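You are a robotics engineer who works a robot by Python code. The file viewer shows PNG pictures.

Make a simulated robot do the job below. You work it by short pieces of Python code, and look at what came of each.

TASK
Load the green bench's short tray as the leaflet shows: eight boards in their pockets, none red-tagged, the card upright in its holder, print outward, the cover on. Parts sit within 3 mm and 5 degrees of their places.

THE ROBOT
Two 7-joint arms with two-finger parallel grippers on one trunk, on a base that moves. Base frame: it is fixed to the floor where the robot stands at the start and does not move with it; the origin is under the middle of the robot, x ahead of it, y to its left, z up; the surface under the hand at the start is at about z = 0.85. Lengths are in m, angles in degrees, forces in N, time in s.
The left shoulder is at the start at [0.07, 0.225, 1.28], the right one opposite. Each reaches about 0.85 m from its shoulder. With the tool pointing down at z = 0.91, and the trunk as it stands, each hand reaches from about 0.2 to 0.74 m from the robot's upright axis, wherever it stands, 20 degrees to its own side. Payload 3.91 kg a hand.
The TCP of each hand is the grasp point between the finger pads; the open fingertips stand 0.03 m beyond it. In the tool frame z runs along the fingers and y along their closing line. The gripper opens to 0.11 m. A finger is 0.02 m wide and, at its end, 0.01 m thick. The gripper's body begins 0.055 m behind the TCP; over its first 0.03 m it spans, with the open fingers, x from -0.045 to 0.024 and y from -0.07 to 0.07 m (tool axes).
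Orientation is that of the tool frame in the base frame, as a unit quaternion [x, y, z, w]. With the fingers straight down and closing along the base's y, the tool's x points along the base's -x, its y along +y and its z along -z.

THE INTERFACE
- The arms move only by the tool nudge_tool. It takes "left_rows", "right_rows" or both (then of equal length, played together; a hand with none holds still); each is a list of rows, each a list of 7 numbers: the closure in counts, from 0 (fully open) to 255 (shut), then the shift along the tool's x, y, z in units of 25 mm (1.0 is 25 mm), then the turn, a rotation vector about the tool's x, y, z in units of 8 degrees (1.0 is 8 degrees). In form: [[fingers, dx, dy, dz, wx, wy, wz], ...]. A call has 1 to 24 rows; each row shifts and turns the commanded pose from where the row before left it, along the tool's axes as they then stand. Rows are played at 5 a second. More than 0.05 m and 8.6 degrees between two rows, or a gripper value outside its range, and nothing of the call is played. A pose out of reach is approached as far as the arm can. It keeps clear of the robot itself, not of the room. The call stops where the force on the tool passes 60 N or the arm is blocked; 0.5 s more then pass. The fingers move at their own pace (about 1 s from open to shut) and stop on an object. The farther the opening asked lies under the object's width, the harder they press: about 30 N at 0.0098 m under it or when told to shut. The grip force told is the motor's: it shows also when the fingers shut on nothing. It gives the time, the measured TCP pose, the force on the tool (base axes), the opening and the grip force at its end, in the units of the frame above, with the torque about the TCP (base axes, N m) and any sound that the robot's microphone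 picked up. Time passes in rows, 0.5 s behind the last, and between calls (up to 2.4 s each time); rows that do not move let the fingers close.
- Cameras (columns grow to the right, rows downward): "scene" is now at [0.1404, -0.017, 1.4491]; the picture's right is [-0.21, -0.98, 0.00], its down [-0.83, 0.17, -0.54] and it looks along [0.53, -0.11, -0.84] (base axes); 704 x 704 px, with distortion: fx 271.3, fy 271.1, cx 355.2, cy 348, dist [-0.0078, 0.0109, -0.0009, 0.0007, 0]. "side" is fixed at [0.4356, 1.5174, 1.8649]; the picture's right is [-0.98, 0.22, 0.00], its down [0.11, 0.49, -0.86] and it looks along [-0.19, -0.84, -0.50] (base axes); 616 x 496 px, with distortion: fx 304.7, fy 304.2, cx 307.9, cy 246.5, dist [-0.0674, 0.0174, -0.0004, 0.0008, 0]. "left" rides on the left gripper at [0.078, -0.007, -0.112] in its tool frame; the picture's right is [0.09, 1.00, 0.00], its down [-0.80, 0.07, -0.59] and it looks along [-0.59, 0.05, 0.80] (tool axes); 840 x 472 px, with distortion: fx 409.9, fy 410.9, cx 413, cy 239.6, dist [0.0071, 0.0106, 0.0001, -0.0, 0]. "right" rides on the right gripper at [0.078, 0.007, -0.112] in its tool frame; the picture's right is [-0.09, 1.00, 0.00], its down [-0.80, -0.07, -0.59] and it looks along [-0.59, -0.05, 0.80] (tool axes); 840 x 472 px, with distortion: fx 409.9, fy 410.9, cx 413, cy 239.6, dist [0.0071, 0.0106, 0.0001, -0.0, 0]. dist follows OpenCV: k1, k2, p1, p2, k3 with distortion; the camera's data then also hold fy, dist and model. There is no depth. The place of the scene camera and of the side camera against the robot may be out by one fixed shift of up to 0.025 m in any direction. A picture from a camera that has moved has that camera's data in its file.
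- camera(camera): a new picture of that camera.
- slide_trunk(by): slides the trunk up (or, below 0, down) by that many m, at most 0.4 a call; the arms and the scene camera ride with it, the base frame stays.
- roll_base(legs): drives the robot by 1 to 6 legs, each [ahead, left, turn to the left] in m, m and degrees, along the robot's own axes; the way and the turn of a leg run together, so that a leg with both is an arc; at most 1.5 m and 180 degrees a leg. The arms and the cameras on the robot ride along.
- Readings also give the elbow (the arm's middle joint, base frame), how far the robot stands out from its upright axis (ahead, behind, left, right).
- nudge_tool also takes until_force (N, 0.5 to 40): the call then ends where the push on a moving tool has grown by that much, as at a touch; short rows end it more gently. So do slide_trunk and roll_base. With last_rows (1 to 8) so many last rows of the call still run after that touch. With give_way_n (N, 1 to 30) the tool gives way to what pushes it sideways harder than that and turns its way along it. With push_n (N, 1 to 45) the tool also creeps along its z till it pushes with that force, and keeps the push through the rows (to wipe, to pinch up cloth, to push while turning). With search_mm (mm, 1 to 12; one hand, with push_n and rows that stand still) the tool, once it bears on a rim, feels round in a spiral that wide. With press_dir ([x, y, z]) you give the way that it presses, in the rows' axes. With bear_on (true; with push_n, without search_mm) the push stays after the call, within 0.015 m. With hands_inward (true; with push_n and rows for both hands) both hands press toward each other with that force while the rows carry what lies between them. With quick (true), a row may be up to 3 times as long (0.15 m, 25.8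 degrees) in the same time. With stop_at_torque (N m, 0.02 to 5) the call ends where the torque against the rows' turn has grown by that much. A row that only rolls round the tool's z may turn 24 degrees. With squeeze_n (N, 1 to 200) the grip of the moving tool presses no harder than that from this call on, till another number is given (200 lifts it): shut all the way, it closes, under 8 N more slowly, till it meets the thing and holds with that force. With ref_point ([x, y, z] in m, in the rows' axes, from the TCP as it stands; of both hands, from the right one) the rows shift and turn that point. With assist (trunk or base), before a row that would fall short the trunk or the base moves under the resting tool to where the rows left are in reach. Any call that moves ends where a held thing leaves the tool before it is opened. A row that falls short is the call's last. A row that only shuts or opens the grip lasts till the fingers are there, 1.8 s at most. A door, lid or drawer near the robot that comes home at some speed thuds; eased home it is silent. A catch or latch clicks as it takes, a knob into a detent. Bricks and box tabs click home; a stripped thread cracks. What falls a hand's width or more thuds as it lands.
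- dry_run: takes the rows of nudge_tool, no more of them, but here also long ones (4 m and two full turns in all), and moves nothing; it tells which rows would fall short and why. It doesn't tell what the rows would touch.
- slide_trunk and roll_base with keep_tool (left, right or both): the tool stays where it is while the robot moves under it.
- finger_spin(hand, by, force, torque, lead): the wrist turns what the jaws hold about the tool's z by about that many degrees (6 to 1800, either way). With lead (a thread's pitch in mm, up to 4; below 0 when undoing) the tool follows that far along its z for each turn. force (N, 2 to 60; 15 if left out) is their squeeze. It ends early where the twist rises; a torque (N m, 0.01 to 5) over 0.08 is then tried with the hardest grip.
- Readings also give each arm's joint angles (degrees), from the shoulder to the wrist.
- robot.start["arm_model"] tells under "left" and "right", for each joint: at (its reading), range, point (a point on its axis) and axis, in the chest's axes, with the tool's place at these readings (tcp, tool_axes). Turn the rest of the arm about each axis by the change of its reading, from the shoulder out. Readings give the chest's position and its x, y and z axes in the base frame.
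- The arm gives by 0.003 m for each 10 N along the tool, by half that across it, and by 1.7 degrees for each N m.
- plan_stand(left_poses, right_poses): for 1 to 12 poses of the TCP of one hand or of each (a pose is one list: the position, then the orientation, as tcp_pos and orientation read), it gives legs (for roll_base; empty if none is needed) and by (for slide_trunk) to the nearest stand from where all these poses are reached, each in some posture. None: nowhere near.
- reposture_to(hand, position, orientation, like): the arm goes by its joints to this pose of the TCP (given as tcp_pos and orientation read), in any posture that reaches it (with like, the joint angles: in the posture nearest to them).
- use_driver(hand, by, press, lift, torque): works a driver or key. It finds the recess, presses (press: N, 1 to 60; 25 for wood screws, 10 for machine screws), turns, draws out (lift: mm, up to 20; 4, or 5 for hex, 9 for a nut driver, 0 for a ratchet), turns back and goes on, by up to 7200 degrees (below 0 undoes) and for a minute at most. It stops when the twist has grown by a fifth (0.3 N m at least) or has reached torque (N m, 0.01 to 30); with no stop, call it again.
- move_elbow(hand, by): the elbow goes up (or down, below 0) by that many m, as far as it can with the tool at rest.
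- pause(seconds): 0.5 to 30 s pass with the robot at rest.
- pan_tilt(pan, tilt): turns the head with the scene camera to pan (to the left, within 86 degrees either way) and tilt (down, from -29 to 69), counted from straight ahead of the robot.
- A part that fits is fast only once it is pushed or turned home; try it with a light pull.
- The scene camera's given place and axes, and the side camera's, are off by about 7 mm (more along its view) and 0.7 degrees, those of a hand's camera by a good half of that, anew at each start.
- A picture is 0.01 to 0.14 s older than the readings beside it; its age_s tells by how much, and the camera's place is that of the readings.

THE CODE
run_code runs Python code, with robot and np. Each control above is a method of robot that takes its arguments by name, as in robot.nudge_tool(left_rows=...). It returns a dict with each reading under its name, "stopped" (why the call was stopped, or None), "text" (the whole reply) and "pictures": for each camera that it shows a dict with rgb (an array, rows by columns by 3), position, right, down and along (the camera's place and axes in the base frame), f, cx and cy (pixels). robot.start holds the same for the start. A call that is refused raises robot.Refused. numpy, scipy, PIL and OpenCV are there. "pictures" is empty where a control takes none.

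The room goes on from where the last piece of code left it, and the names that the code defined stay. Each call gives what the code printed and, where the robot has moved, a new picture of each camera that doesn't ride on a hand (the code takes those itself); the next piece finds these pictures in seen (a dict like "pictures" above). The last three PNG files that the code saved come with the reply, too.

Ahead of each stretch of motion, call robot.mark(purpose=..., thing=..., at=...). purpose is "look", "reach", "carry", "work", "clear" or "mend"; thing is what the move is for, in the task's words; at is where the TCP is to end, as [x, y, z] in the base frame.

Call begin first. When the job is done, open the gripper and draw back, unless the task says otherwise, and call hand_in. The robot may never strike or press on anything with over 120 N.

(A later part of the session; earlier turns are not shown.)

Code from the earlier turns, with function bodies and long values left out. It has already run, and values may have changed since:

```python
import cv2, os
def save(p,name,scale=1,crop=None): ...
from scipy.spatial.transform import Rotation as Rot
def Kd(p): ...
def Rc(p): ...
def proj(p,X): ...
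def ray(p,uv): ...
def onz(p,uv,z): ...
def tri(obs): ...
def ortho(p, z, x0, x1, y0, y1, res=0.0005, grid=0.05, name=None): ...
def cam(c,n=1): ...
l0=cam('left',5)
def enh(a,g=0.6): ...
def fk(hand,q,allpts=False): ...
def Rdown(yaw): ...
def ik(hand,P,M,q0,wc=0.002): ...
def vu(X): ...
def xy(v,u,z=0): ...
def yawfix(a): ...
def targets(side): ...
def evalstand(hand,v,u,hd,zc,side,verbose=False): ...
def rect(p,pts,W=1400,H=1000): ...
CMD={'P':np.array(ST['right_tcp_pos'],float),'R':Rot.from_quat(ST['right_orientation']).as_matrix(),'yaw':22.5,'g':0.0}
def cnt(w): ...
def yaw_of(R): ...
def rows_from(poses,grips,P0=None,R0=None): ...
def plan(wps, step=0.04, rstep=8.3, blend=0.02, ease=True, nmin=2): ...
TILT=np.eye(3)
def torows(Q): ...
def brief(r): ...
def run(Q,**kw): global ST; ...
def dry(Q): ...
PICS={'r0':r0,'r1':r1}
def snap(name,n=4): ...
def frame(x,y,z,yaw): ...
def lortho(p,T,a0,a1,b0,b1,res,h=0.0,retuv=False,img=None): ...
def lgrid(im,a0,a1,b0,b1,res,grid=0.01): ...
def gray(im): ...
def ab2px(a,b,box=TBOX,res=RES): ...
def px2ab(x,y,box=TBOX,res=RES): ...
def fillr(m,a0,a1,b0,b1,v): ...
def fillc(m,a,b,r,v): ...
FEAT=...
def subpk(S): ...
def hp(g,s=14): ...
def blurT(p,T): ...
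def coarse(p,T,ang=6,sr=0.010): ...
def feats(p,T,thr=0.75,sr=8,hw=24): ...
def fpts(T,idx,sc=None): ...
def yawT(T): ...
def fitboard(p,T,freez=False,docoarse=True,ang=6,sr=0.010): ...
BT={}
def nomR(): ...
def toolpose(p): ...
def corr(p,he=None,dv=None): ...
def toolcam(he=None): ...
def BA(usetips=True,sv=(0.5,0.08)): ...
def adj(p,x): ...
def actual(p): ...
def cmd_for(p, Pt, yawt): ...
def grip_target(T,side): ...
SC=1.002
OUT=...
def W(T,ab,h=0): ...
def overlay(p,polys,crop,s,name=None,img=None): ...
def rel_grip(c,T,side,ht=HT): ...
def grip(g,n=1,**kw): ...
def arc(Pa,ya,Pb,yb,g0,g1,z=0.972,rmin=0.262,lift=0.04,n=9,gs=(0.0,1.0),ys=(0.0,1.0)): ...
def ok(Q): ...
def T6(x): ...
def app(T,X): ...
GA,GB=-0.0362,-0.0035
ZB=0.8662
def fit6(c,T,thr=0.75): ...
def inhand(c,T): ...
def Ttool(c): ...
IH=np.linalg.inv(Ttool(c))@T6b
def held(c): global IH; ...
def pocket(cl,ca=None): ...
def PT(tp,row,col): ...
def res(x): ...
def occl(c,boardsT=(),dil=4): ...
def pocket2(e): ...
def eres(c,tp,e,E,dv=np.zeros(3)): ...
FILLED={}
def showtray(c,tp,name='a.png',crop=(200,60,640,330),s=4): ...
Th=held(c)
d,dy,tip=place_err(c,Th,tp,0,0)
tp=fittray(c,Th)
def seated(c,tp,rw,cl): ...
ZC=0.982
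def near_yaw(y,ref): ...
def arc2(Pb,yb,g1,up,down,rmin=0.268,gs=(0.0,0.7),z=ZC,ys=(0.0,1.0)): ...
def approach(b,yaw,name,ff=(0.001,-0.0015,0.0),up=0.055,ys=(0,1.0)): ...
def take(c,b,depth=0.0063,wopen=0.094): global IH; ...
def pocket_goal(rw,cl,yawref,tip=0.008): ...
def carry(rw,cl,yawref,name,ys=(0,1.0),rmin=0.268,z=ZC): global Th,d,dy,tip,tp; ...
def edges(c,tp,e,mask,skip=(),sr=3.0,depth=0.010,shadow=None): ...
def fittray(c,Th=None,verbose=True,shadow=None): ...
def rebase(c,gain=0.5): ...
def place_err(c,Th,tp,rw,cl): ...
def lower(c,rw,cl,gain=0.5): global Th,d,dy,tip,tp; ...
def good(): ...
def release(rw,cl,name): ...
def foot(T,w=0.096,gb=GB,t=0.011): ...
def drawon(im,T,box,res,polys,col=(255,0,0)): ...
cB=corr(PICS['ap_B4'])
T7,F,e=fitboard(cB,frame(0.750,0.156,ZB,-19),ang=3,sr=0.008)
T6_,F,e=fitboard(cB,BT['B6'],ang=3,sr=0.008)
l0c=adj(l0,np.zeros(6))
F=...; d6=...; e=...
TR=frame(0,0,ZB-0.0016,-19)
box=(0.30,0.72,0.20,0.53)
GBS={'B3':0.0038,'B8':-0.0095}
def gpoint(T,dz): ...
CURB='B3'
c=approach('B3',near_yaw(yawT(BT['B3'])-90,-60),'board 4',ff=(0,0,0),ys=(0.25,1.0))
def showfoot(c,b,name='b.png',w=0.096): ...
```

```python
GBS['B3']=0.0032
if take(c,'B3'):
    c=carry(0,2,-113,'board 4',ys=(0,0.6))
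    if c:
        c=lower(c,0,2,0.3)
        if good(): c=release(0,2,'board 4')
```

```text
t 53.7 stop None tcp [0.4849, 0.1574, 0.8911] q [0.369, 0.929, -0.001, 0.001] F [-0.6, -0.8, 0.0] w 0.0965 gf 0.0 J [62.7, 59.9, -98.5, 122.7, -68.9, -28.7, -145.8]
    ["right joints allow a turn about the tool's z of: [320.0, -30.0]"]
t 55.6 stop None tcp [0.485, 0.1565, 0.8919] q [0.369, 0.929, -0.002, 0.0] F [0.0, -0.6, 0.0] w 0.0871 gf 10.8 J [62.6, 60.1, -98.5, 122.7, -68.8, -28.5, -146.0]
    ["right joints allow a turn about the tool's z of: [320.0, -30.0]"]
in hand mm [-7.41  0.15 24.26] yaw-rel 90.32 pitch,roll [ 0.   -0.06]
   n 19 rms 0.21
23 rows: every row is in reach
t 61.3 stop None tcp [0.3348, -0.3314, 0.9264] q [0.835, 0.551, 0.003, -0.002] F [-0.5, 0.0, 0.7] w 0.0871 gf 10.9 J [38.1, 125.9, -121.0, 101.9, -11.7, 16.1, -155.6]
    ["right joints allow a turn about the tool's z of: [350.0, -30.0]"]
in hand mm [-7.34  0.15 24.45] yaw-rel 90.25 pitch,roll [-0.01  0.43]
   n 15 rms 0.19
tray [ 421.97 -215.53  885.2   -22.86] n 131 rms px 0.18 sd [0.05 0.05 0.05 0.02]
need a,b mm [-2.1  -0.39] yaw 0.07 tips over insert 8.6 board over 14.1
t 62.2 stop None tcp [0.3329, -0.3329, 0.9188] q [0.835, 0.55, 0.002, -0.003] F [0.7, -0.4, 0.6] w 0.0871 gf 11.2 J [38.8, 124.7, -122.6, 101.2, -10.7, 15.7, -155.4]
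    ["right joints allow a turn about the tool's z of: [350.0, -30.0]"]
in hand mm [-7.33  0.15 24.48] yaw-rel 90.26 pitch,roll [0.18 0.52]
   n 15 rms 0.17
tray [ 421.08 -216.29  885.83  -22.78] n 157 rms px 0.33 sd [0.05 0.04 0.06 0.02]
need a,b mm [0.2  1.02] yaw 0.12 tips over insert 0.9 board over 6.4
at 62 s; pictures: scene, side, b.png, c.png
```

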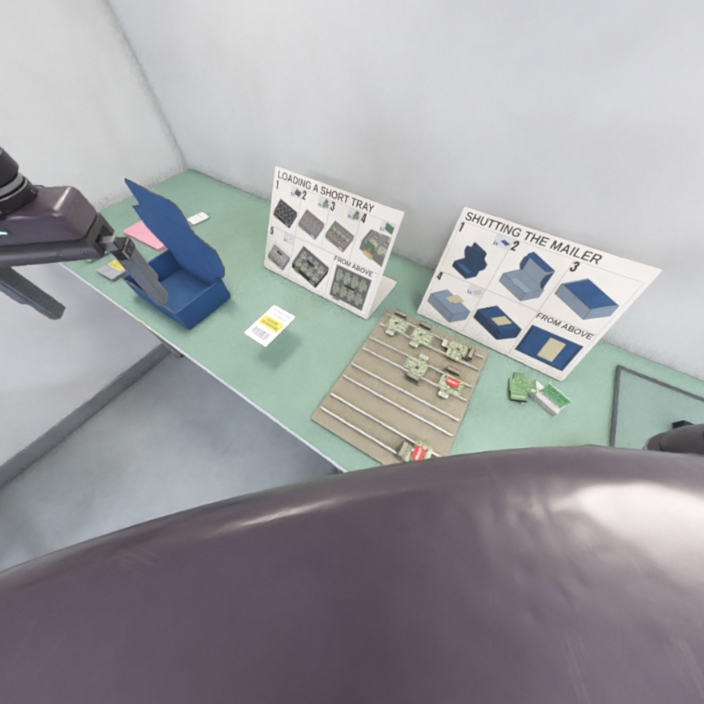

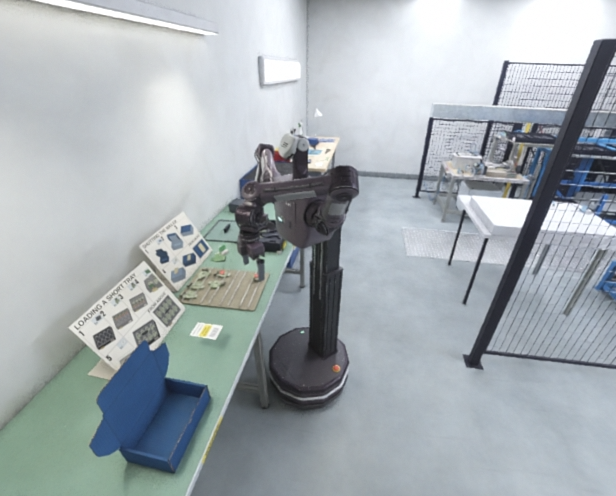

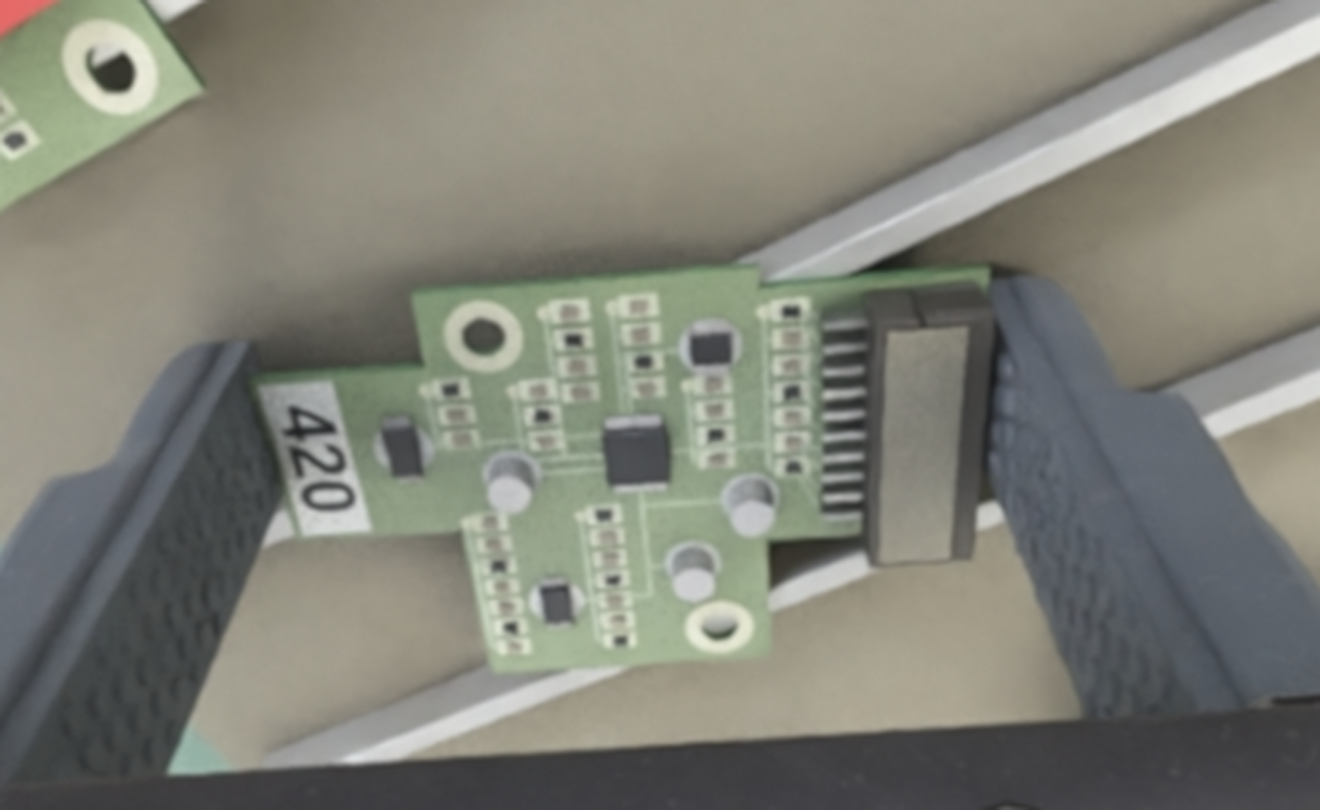

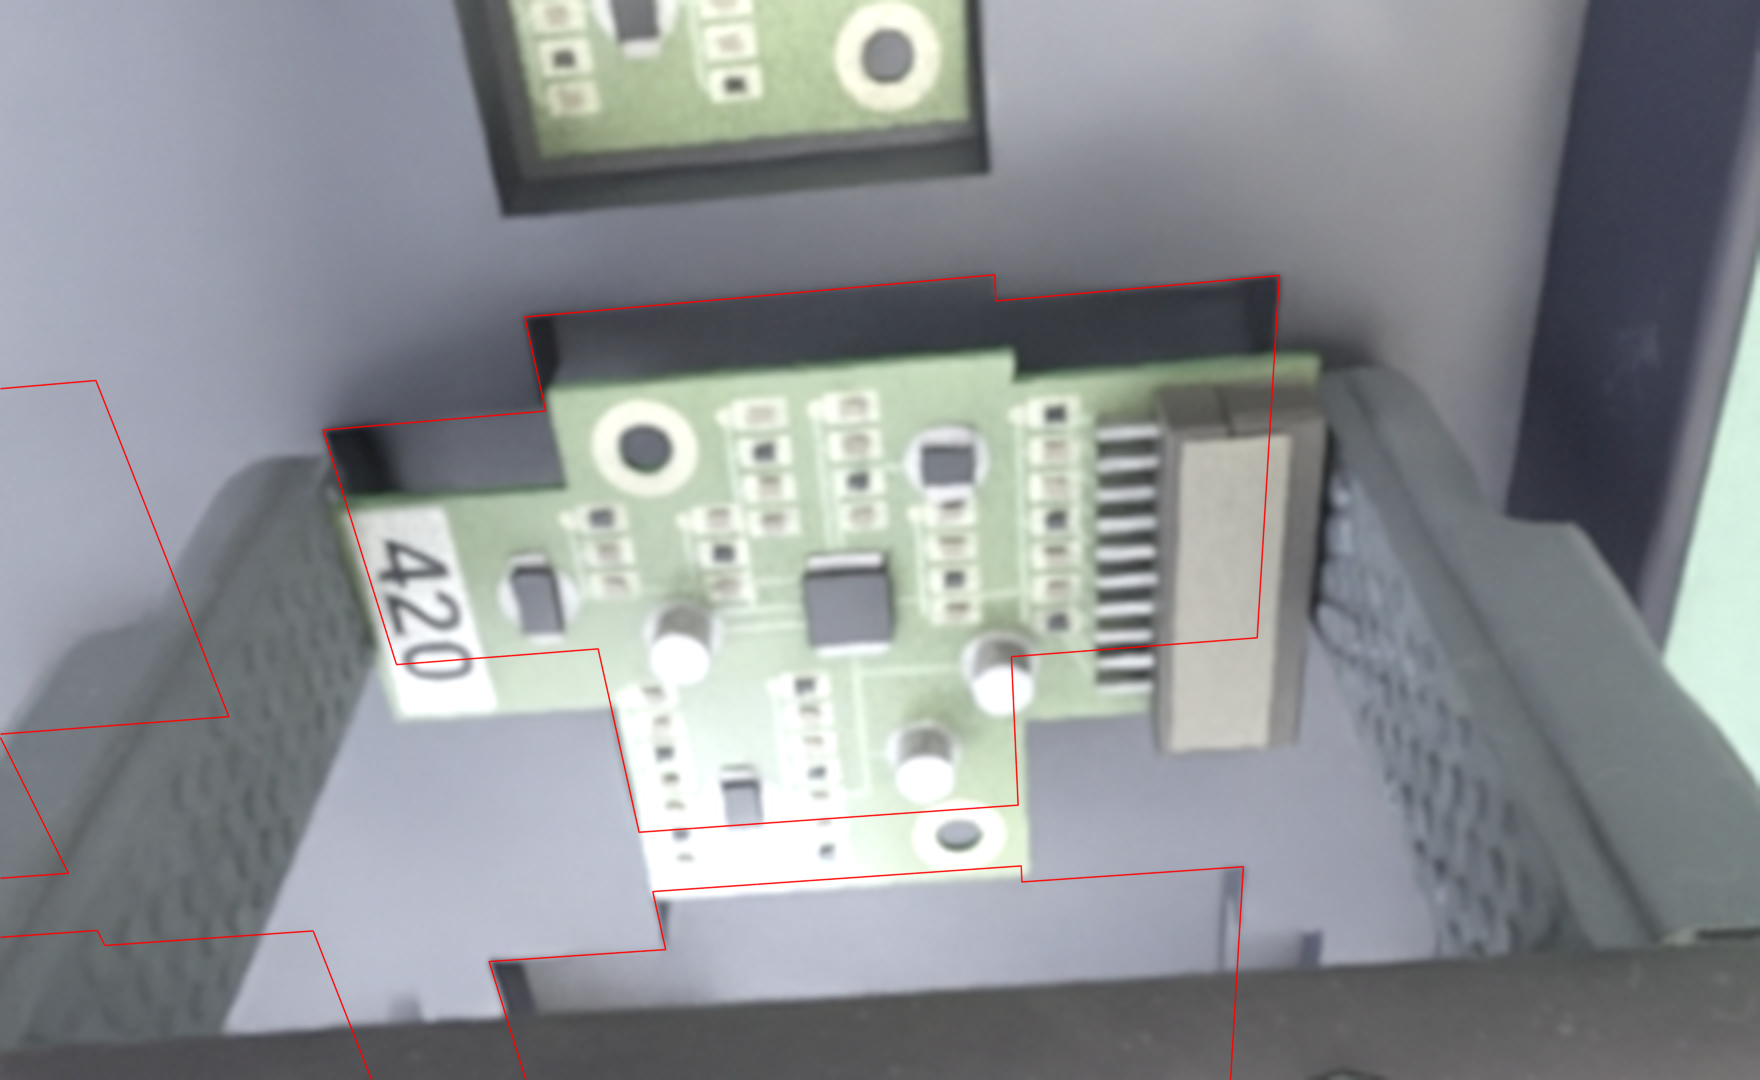

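```python
def trim(c,rw,cl):
    global Th,tp,d,dy,tip
    rebase(c,0.0); G=CMD['P']+[d[0]*0.85,d[1]*0.85,-max(tip-0.0025,0)]
    run(np.array([np.r_[G,CMD['yaw']+dy,255]]),until_force=4)
    c=corr(snap('tr_%d%d'%(rw,cl),4)); Th=held(c); tp=fittray(c,Th,shadow=(rw,cl)); d,dy,tip=place_err(c,Th,tp,rw,cl); return c
c=trim(c,0,2)
if good(): c=release(0,2,'board 4')
```

```text
t 62.8 stop None tcp [0.3342, -0.3304, 0.9195] q [0.835, 0.55, 0.002, -0.003] F [0.2, 0.7, 0.4] w 0.0871 gf 11.5 J [38.6, 124.8, -122.3, 101.5, -10.8, 15.5, -155.3]
    ["right joints allow a turn about the tool's z of: [350.0, -30.0]"]
in hand mm [-7.34  0.15 24.48] yaw-rel 90.25 pitch,roll [0.06 0.45]
   n 15 rms 0.17
tray [ 422.47 -216.58  884.53  -22.87] n 154 rms px 0.32 sd [0.05 0.04 0.06 0.02]
need a,b mm [ 0.21 -0.97] yaw 0.13 tips over insert 1.5 board over 7.0
at 63 s; pictures: scene, side
```

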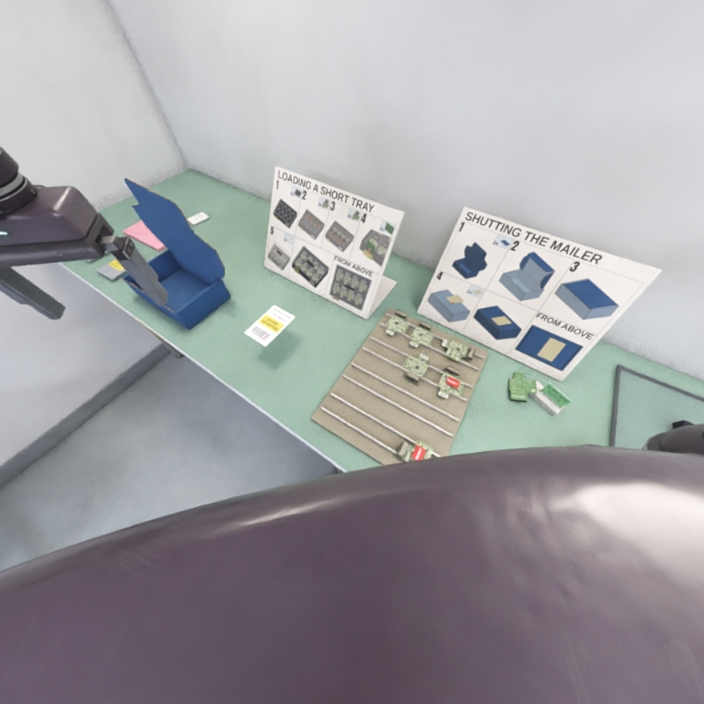

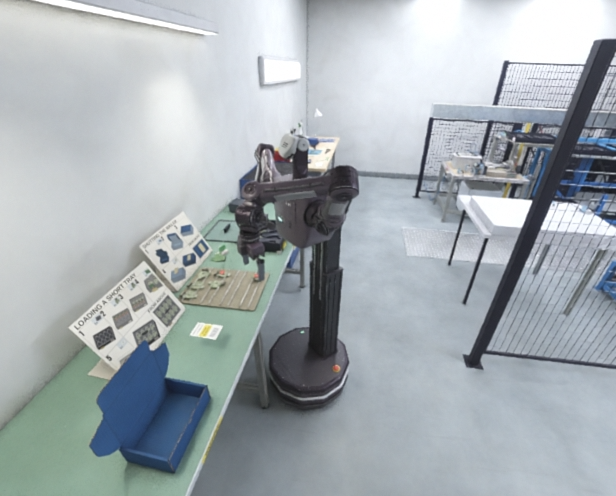

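```python
def measure(rw,cl,nm='m'):
    global Th,tp,d,dy,tip
    c=corr(snap(nm,4)); Th=held(c); tp=fittray(c,Th,shadow=(rw,cl)); d,dy,tip=place_err(c,Th,tp,rw,cl); return c
c=measure(0,2); showtray(c,tp,'c.png'); print(c['P'],c['age_s'])
```

```text
in hand mm [-7.34  0.15 24.5 ] yaw-rel 90.24 pitch,roll [0.06 0.52]
   n 15 rms 0.17
tray [ 422.46 -216.58  884.53  -22.87] n 153 rms px 0.24 sd [0.05 0.04 0.06 0.02]
need a,b mm [ 0.21 -0.97] yaw 0.13 tips over insert 1.5 board over 7.0
[ 0.33483859 -0.33018779  0.91606505] 0.048
at 63 s; pictures: c.png
```

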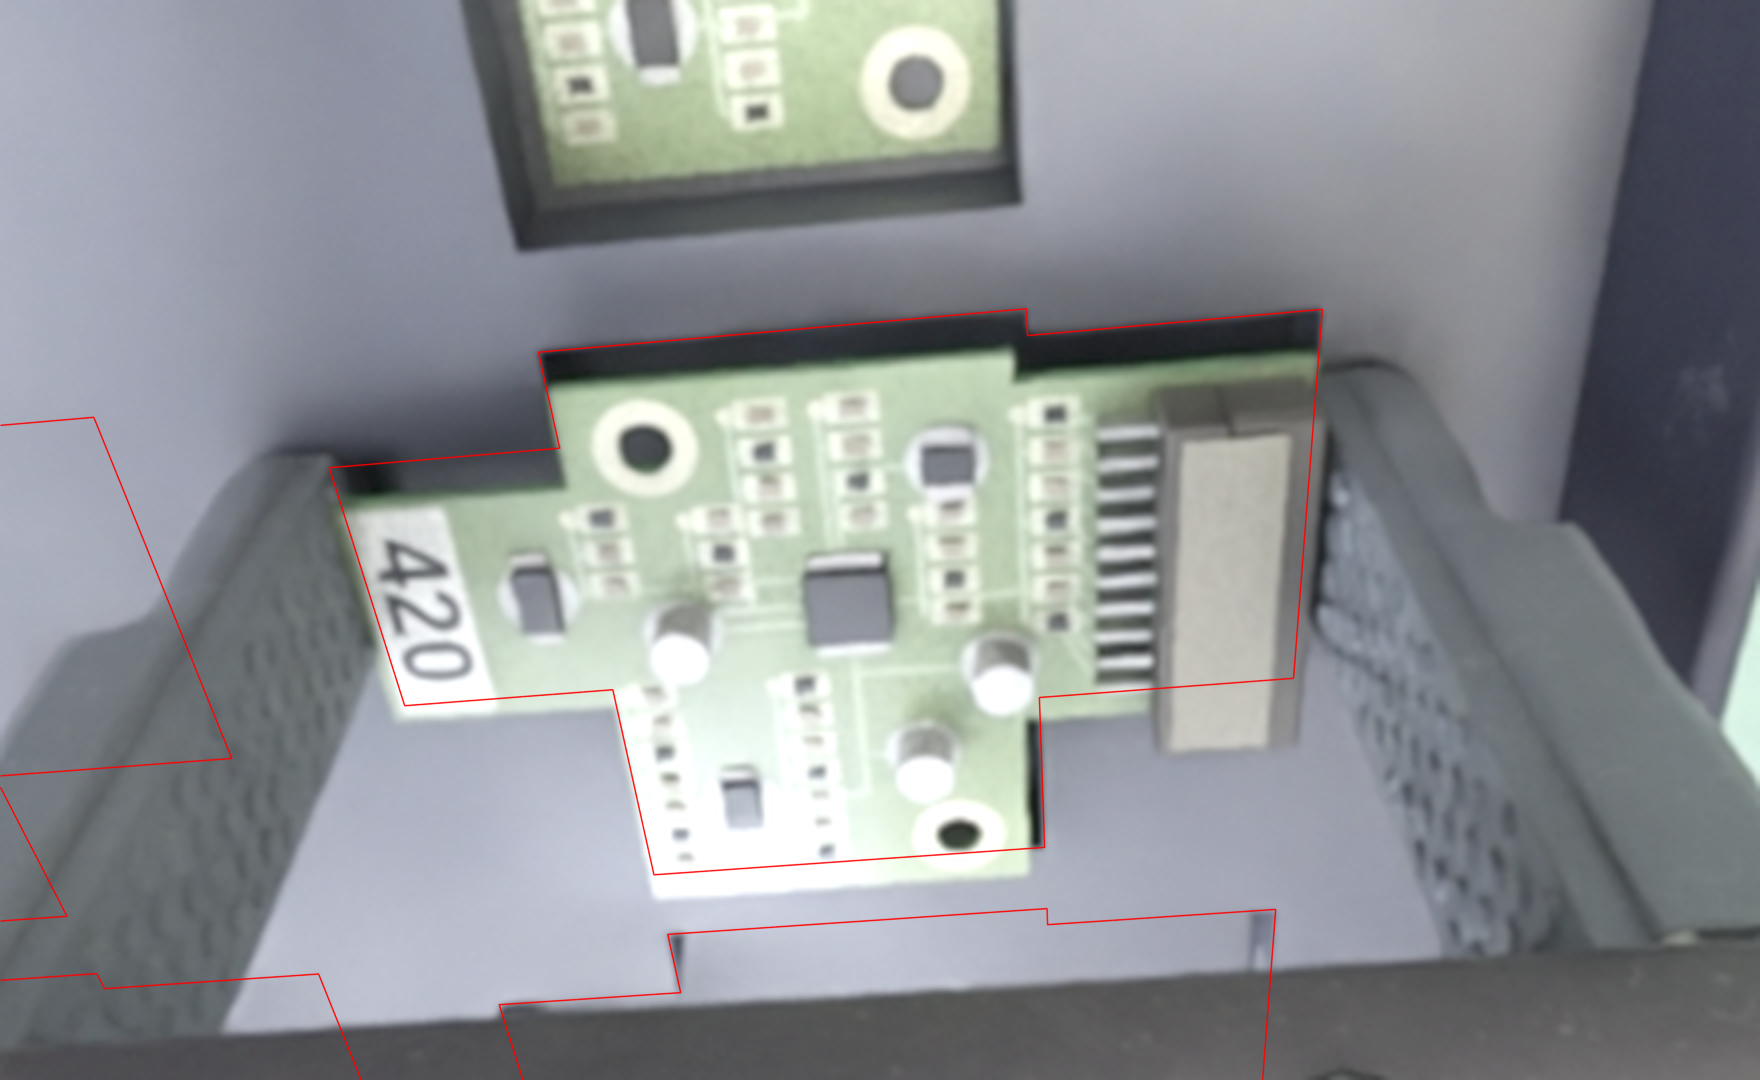

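```python
def trim(c,rw,cl,k=0.28):
    rebase(c,0.0); G=CMD['P']+[d[0]*k,d[1]*k,0]
    run(np.array([np.r_[G,CMD['yaw'],255]]))
    return measure(rw,cl)
c=trim(c,0,2)
if good(): c=release(0,2,'board 4')
```

```text
t 63.1 stop None tcp [0.3343, -0.3305, 0.9195] q [0.835, 0.55, 0.002, -0.003] F [-0.9, 0.1, -0.2] w 0.0871 gf 10.8 J [38.6, 124.8, -122.3, 101.5, -10.8, 15.5, -155.3]
    ["right joints allow a turn about the tool's z of: [350.0, -30.0]"]
in hand mm [-7.34  0.14 24.47] yaw-rel 90.25 pitch,roll [0.05 0.42]
   n 14 rms 0.15
tray [ 422.48 -216.55  884.62  -22.88] n 151 rms px 0.28 sd [0.05 0.04 0.06 0.02]
need a,b mm [ 0.17 -0.84] yaw 0.11 tips over insert 1.4 board over 6.9
t 64.6 stop None tcp [0.3344, -0.3307, 0.9196] q [0.835, 0.55, 0.0, 0.0] F [-0.9, -0.1, 0.0] w 0.0928 gf 0.2 J [38.4, 124.8, -122.1, 101.6, -10.9, 15.1, -155.2]
    ["right joints allow a turn about the tool's z of: [350.0, -30.0]"]
tray [ 423.12 -215.86  886.24  -22.76] n 163 rms px 0.16 sd [0.04 0.04 0.05 0.02]
seat (0, 2) a,b,z mm [-0.72  1.62 -9.74] yaw,pitch,roll [0.02 0.36 0.16] n 15 0.13
at 65 s; pictures: scene, side, b.png
```

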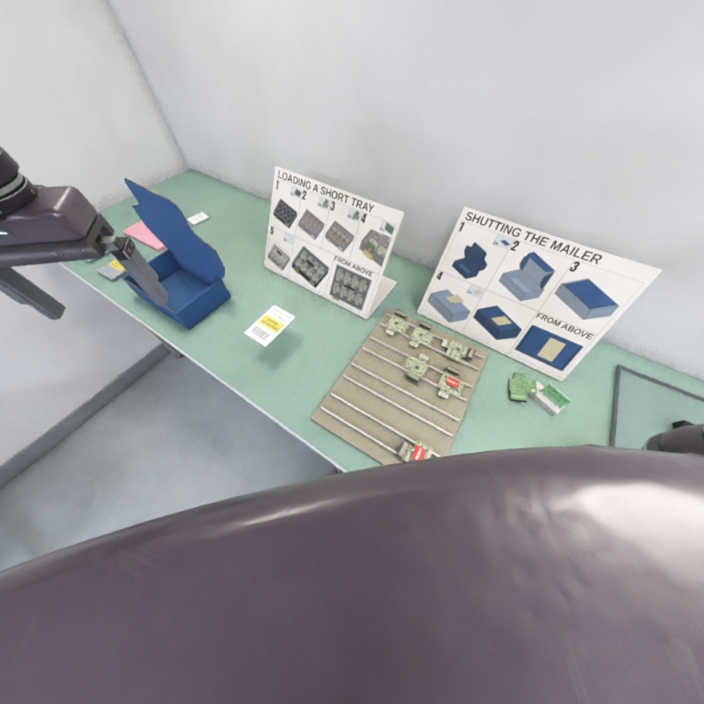

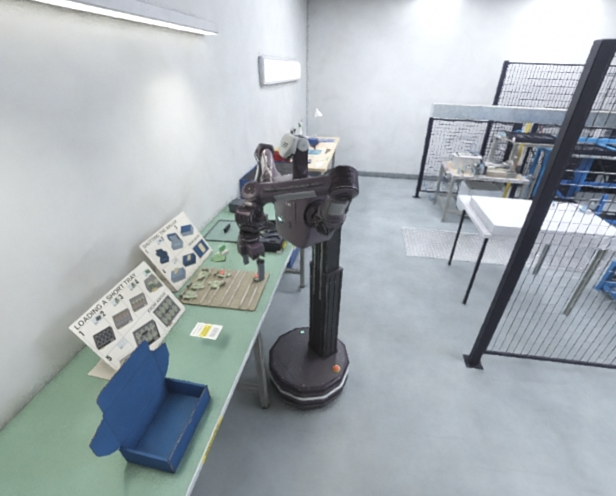

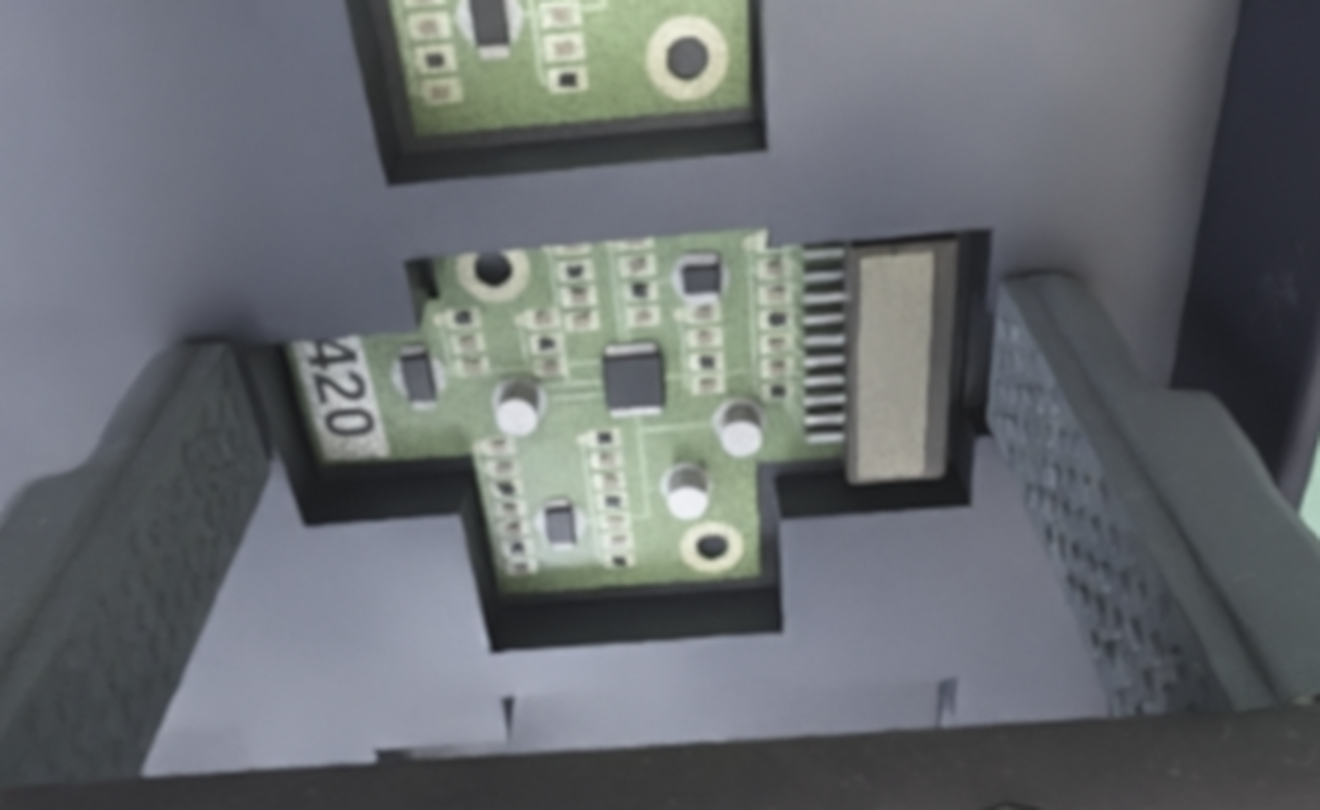

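```python
CURB='B5'
c=approach('B5',near_yaw(yawT(BT['B5'])+90,CMD['yaw']),'board 5',ff=(0,0,0))
if c: showfoot(c,'B5')
```

```text
18 rows: every row is in reach
t 69.3 stop None tcp [0.611, 0.1693, 0.9108] q [0.821, 0.571, 0.001, 0.001] F [0.3, -0.1, -1.5] w 0.0963 gf 0.1 J [68.9, 55.3, -92.2, 102.6, -73.0, -16.0, -91.8]
    ["right joints allow a turn about the tool's z of: [270.0, -80.0]"]
B5 [0.5785 0.1787 0.8651] 159.29 18 0.22 off [ 3.  -0.7 -0.8] yaw off -0.09
at 69 s; pictures: scene, side, a.png, b.png
```

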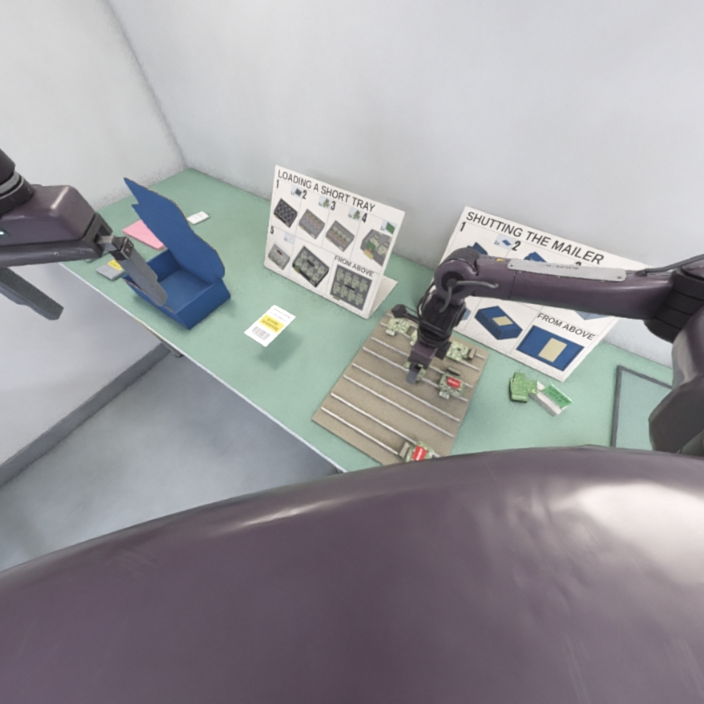

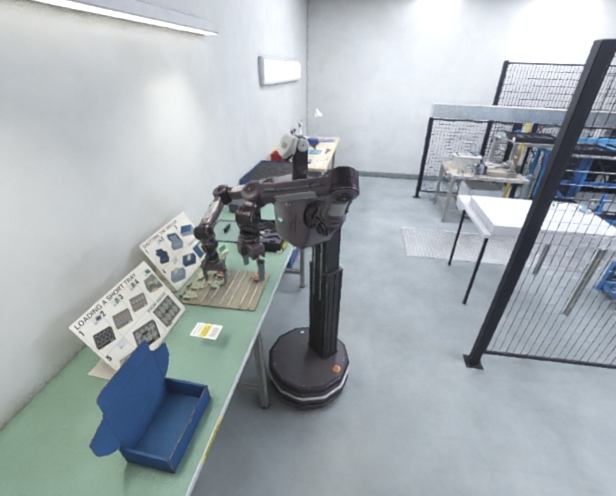

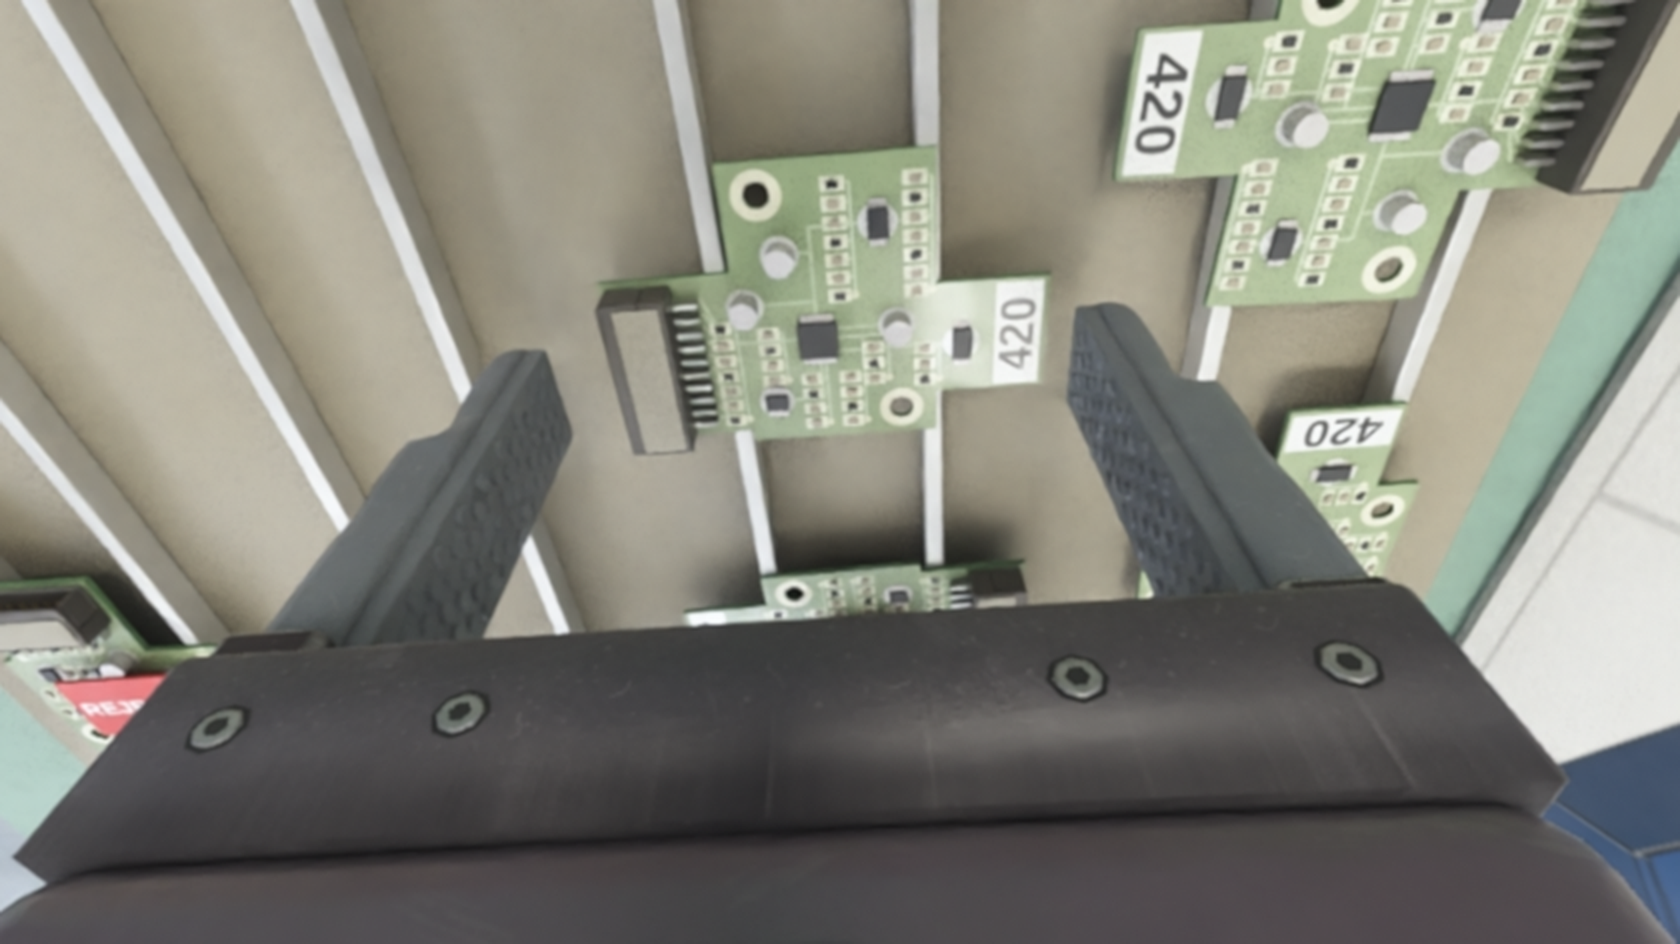

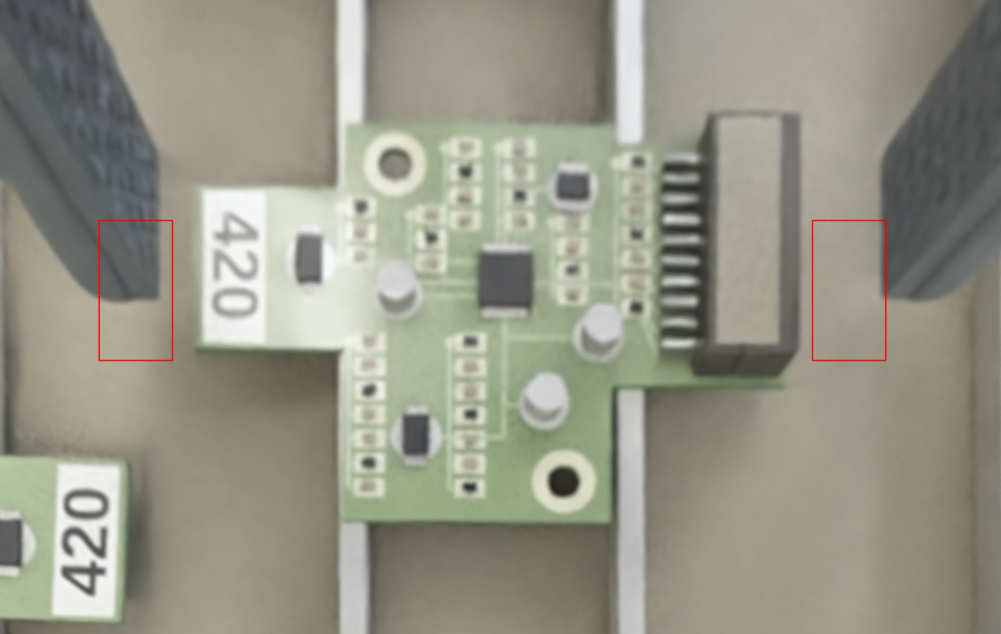

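```python
T7,F,e=fitboard(c,BT['B7'],freez=False,ang=3,sr=0.006); print('B7',T7[:3,3],yawT(T7),len(F),e); BT['B7']=T7
okk=take(c,'B5'); print(okk)
cg=corr(PICS['gr_B5']); Tg=Ttool(cg)@IH
F=feats(cg,Tg); 
for i,u,sc_ in F:
    X=app(np.linalg.inv(Tg),onz(cg,u,app(Tg,[*FEAT[i],0])[2])); print(i,(FEAT[i]*1e3).round(0),((X[:2]-FEAT[i]*SC)*1e3).round(2),round(sc_,2))
overlay(cg,[(W(Tg,OUT*SC),(255,0,0))],(260,80,560,260),6,'a.png')
```

```text
B7 [0.75232189 0.15569959 0.8662    ] -22.597366732161202 14 0.46008437395211477
t 70.7 stop None tcp [0.6134, 0.1686, 0.8897] q [0.821, 0.571, 0.0, 0.001] F [0.1, -0.2, 0.4] w 0.0963 gf 0.1 J [66.9, 54.0, -93.2, 99.6, -70.0, -17.0, -94.0]
    ["right joints allow a turn about the tool's z of: [270.0, -80.0]"]
t 71.8 stop None tcp [0.6136, 0.1685, 0.8899] q [0.822, 0.569, -0.002, -0.001] F [0.0, -0.9, 2.1] w 0.0873 gf 10.2 J [67.4, 53.8, -94.3, 99.1, -69.3, -16.5, -94.2]
    ["right joints allow a turn about the tool's z of: [270.0, -80.0]"]
in hand mm [ 0.03 -0.28 23.69] yaw-rel -89.93 pitch,roll [-0.03 -0.06]
   n 18 rms 0.25
True
0 [-51.  15.] [-0.1  -0.07] 0.96
1 [-26. -32.] [-0.05 -0.07] 0.96
3 [-16.  -1.] [-0.   -0.01] 0.87
4 [-24.   1.] [ 0.04 -0.08] 0.84
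5 [-24.  11.] [0.03 0.32] 0.91
6 [-32.  12.] [ 0.05 -0.13] 0.84
7 [-40.  12.] [ 0.1  -0.04] 0.87
8 [-46.   4.] [-0.03 -0.02] 0.84
9 [-56.   5.] [0.02 0.01] 0.85
10 [-40. -16.] [-0.02  0.02] 0.92
11 [-40. -29.] [-0.05 -0.09] 0.87
12 [-54. -17.] [0.09 0.05] 0.92
13 [-54. -29.] [0.09 0.  ] 0.82
14 [-34.  -3.] [-0.01  0.32] 0.92
15 [-48. -26.] [0.01 0.16] 0.93
16 [-64.   0.] [-0.03  0.19] 0.91
17 [-74.   4.] [-0.04 -0.07] 0.95
18 [-74.  -6.] [-0.   -0.07] 0.86
at 72 s; pictures: scene, side, b.png, a.png
```

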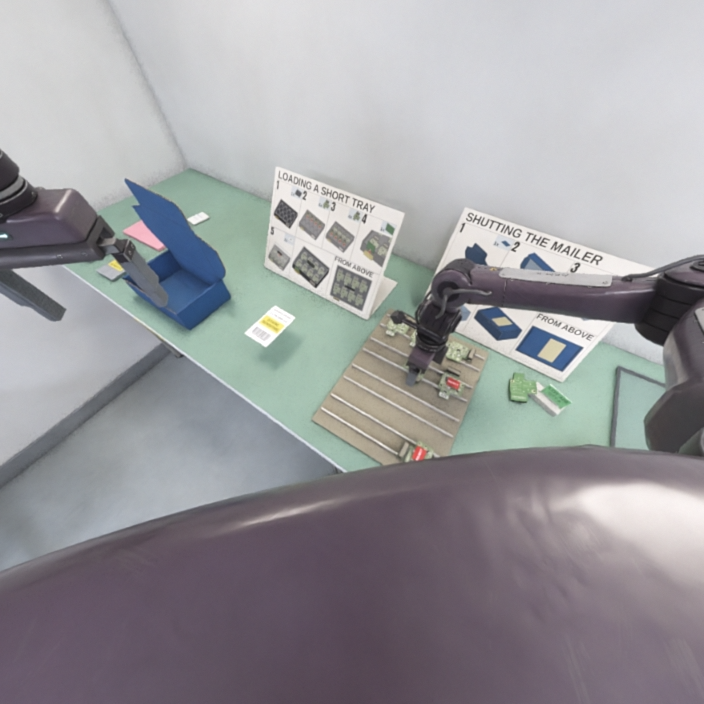

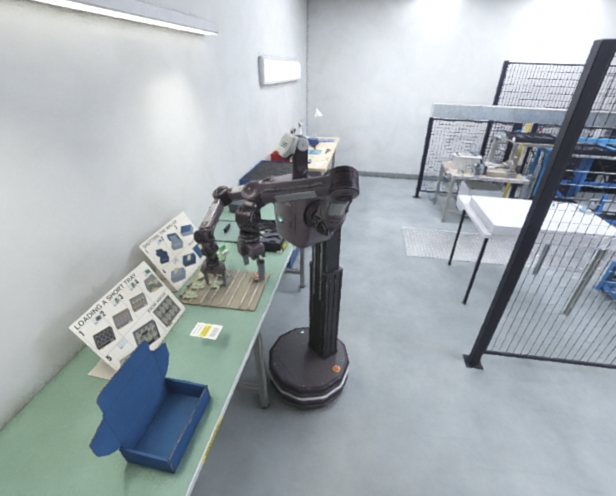

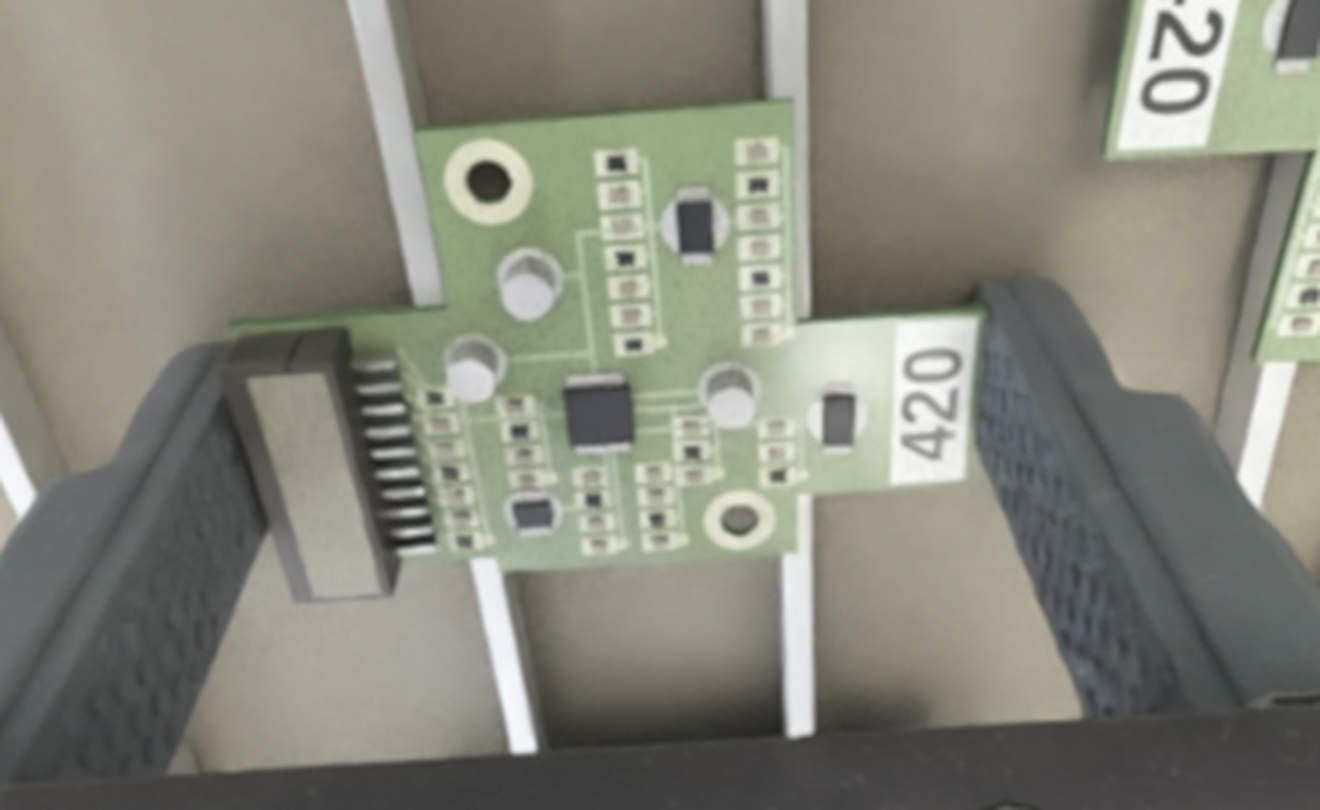

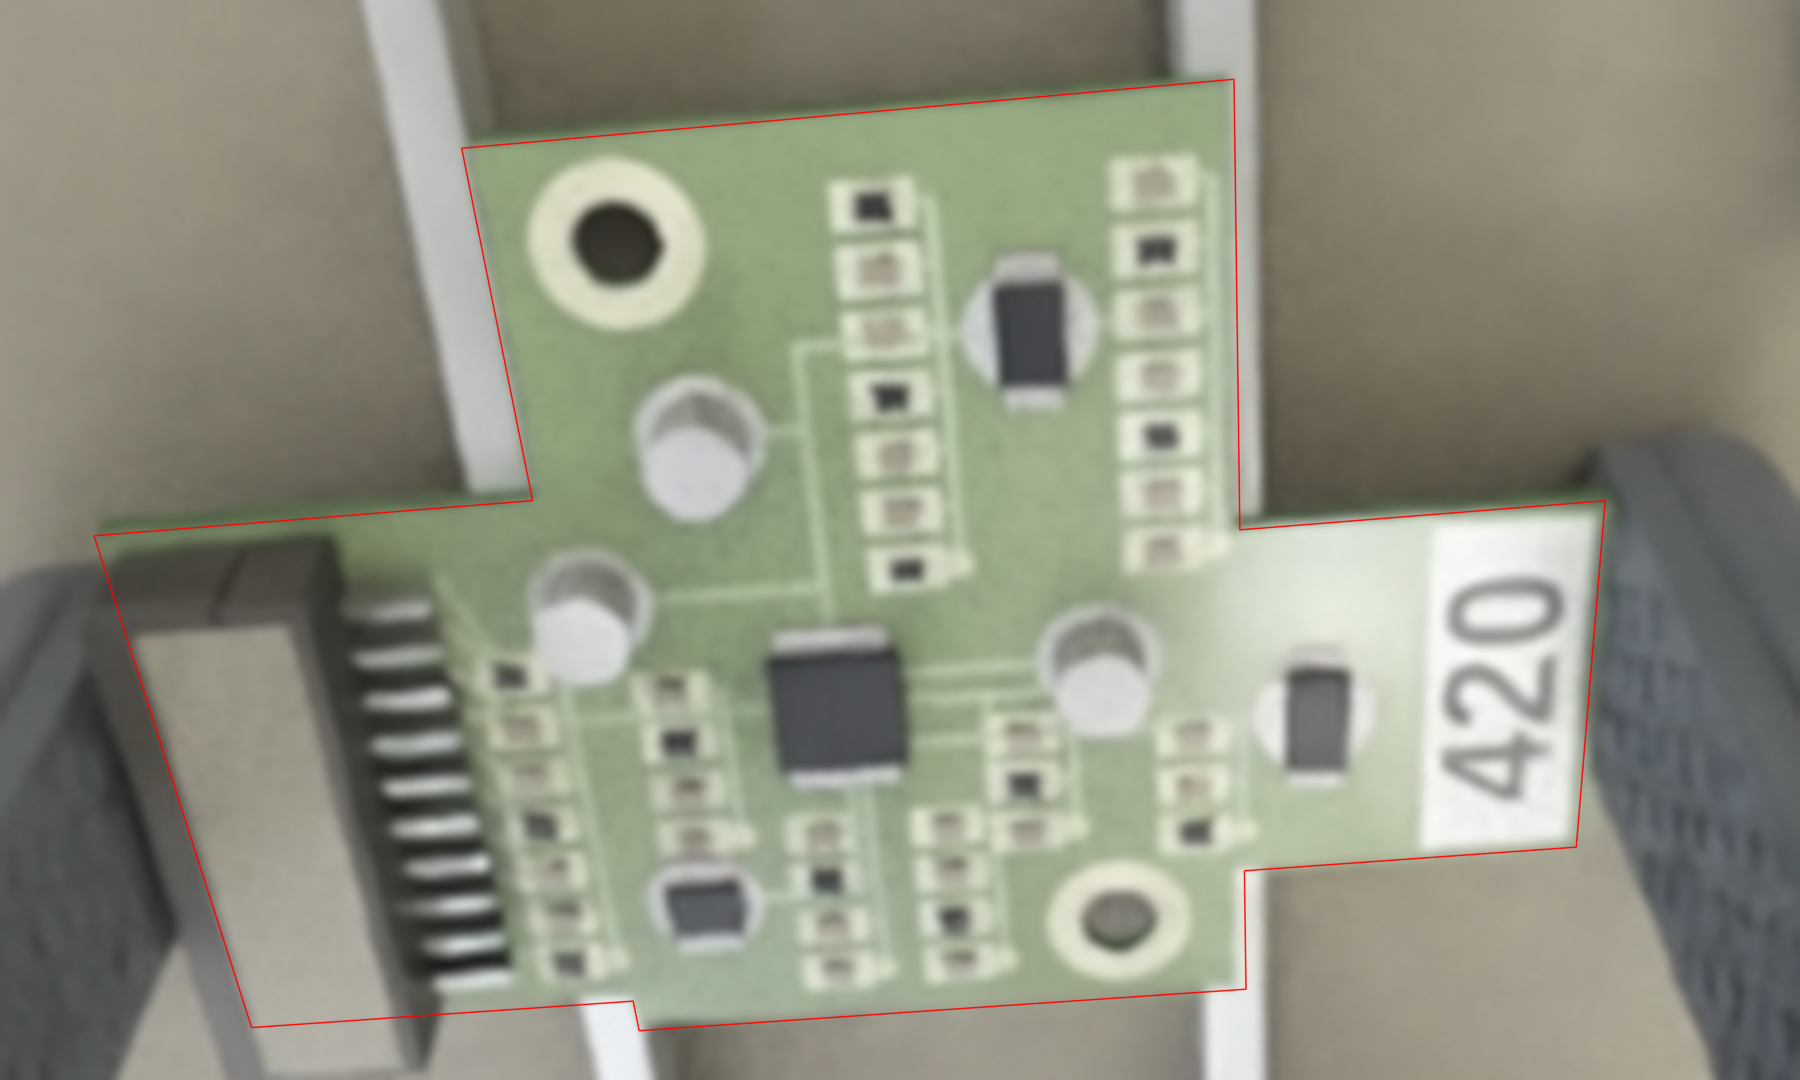

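```python
H,y=pocket_goal(0,3,-293); print(H,y)
A=CMD['P']+[0,0,0.022]; Hh=H+[0,0,0.045]
w=[(A,CMD['yaw'],255)]+arc(A,CMD['yaw'],Hh,y,255,255,z=ZC,rmin=0.275,lift=0,n=9)
Q=plan(w,step=0.042,rstep=8.5,blend=0.02,ease=False); print(len(Q)); print(Q.round(3).tolist())
Q2=np.array([np.r_[H+[0,0,z],y,255] for z in (0.032,0.016,0.005,0)])
print(ok(np.r_[Q,Q2]))
```

```text
[ 0.30404031 -0.40251505  0.92455658] -292.8556460851023
22
[[0.607, 0.156, 0.926, -115.144, 255.0], [0.592, 0.129, 0.952, -123.607, 255.0], [0.578, 0.103, 0.977, -132.069, 255.0], [0.568, 0.075, 0.982, -140.532, 255.0], [0.559, 0.048, 0.982, -148.994, 255.0], [0.549, 0.02, 0.982, -157.457, 255.0], [0.54, -0.01, 0.982, -165.919, 255.0], [0.53, -0.04, 0.982, -174.382, 255.0], [0.516, -0.07, 0.982, -182.844, 255.0], [0.498, -0.097, 0.982, -191.306, 255.0], [0.48, -0.125, 0.982, -199.769, 255.0], [0.46, -0.148, 0.982, -208.231, 255.0], [0.44, -0.17, 0.982, -216.694, 255.0], [0.421, -0.193, 0.982, -225.156, 255.0], [0.406, -0.218, 0.982, -233.619, 255.0], [0.391, -0.244, 0.982, -242.081, 255.0], [0.376, -0.27, 0.982, -250.543, 255.0], [0.362, -0.296, 0.982, -259.006, 255.0], [0.347, -0.323, 0.982, -267.468, 255.0], [0.333, -0.349, 0.979, -275.931, 255.0], [0.318, -0.376, 0.974, -284.393, 255.0], [0.304, -0.403, 0.97, -292.856, 255.0]]
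26 rows: every row is in reach
True
at 72 s; pictures: scene, side
```

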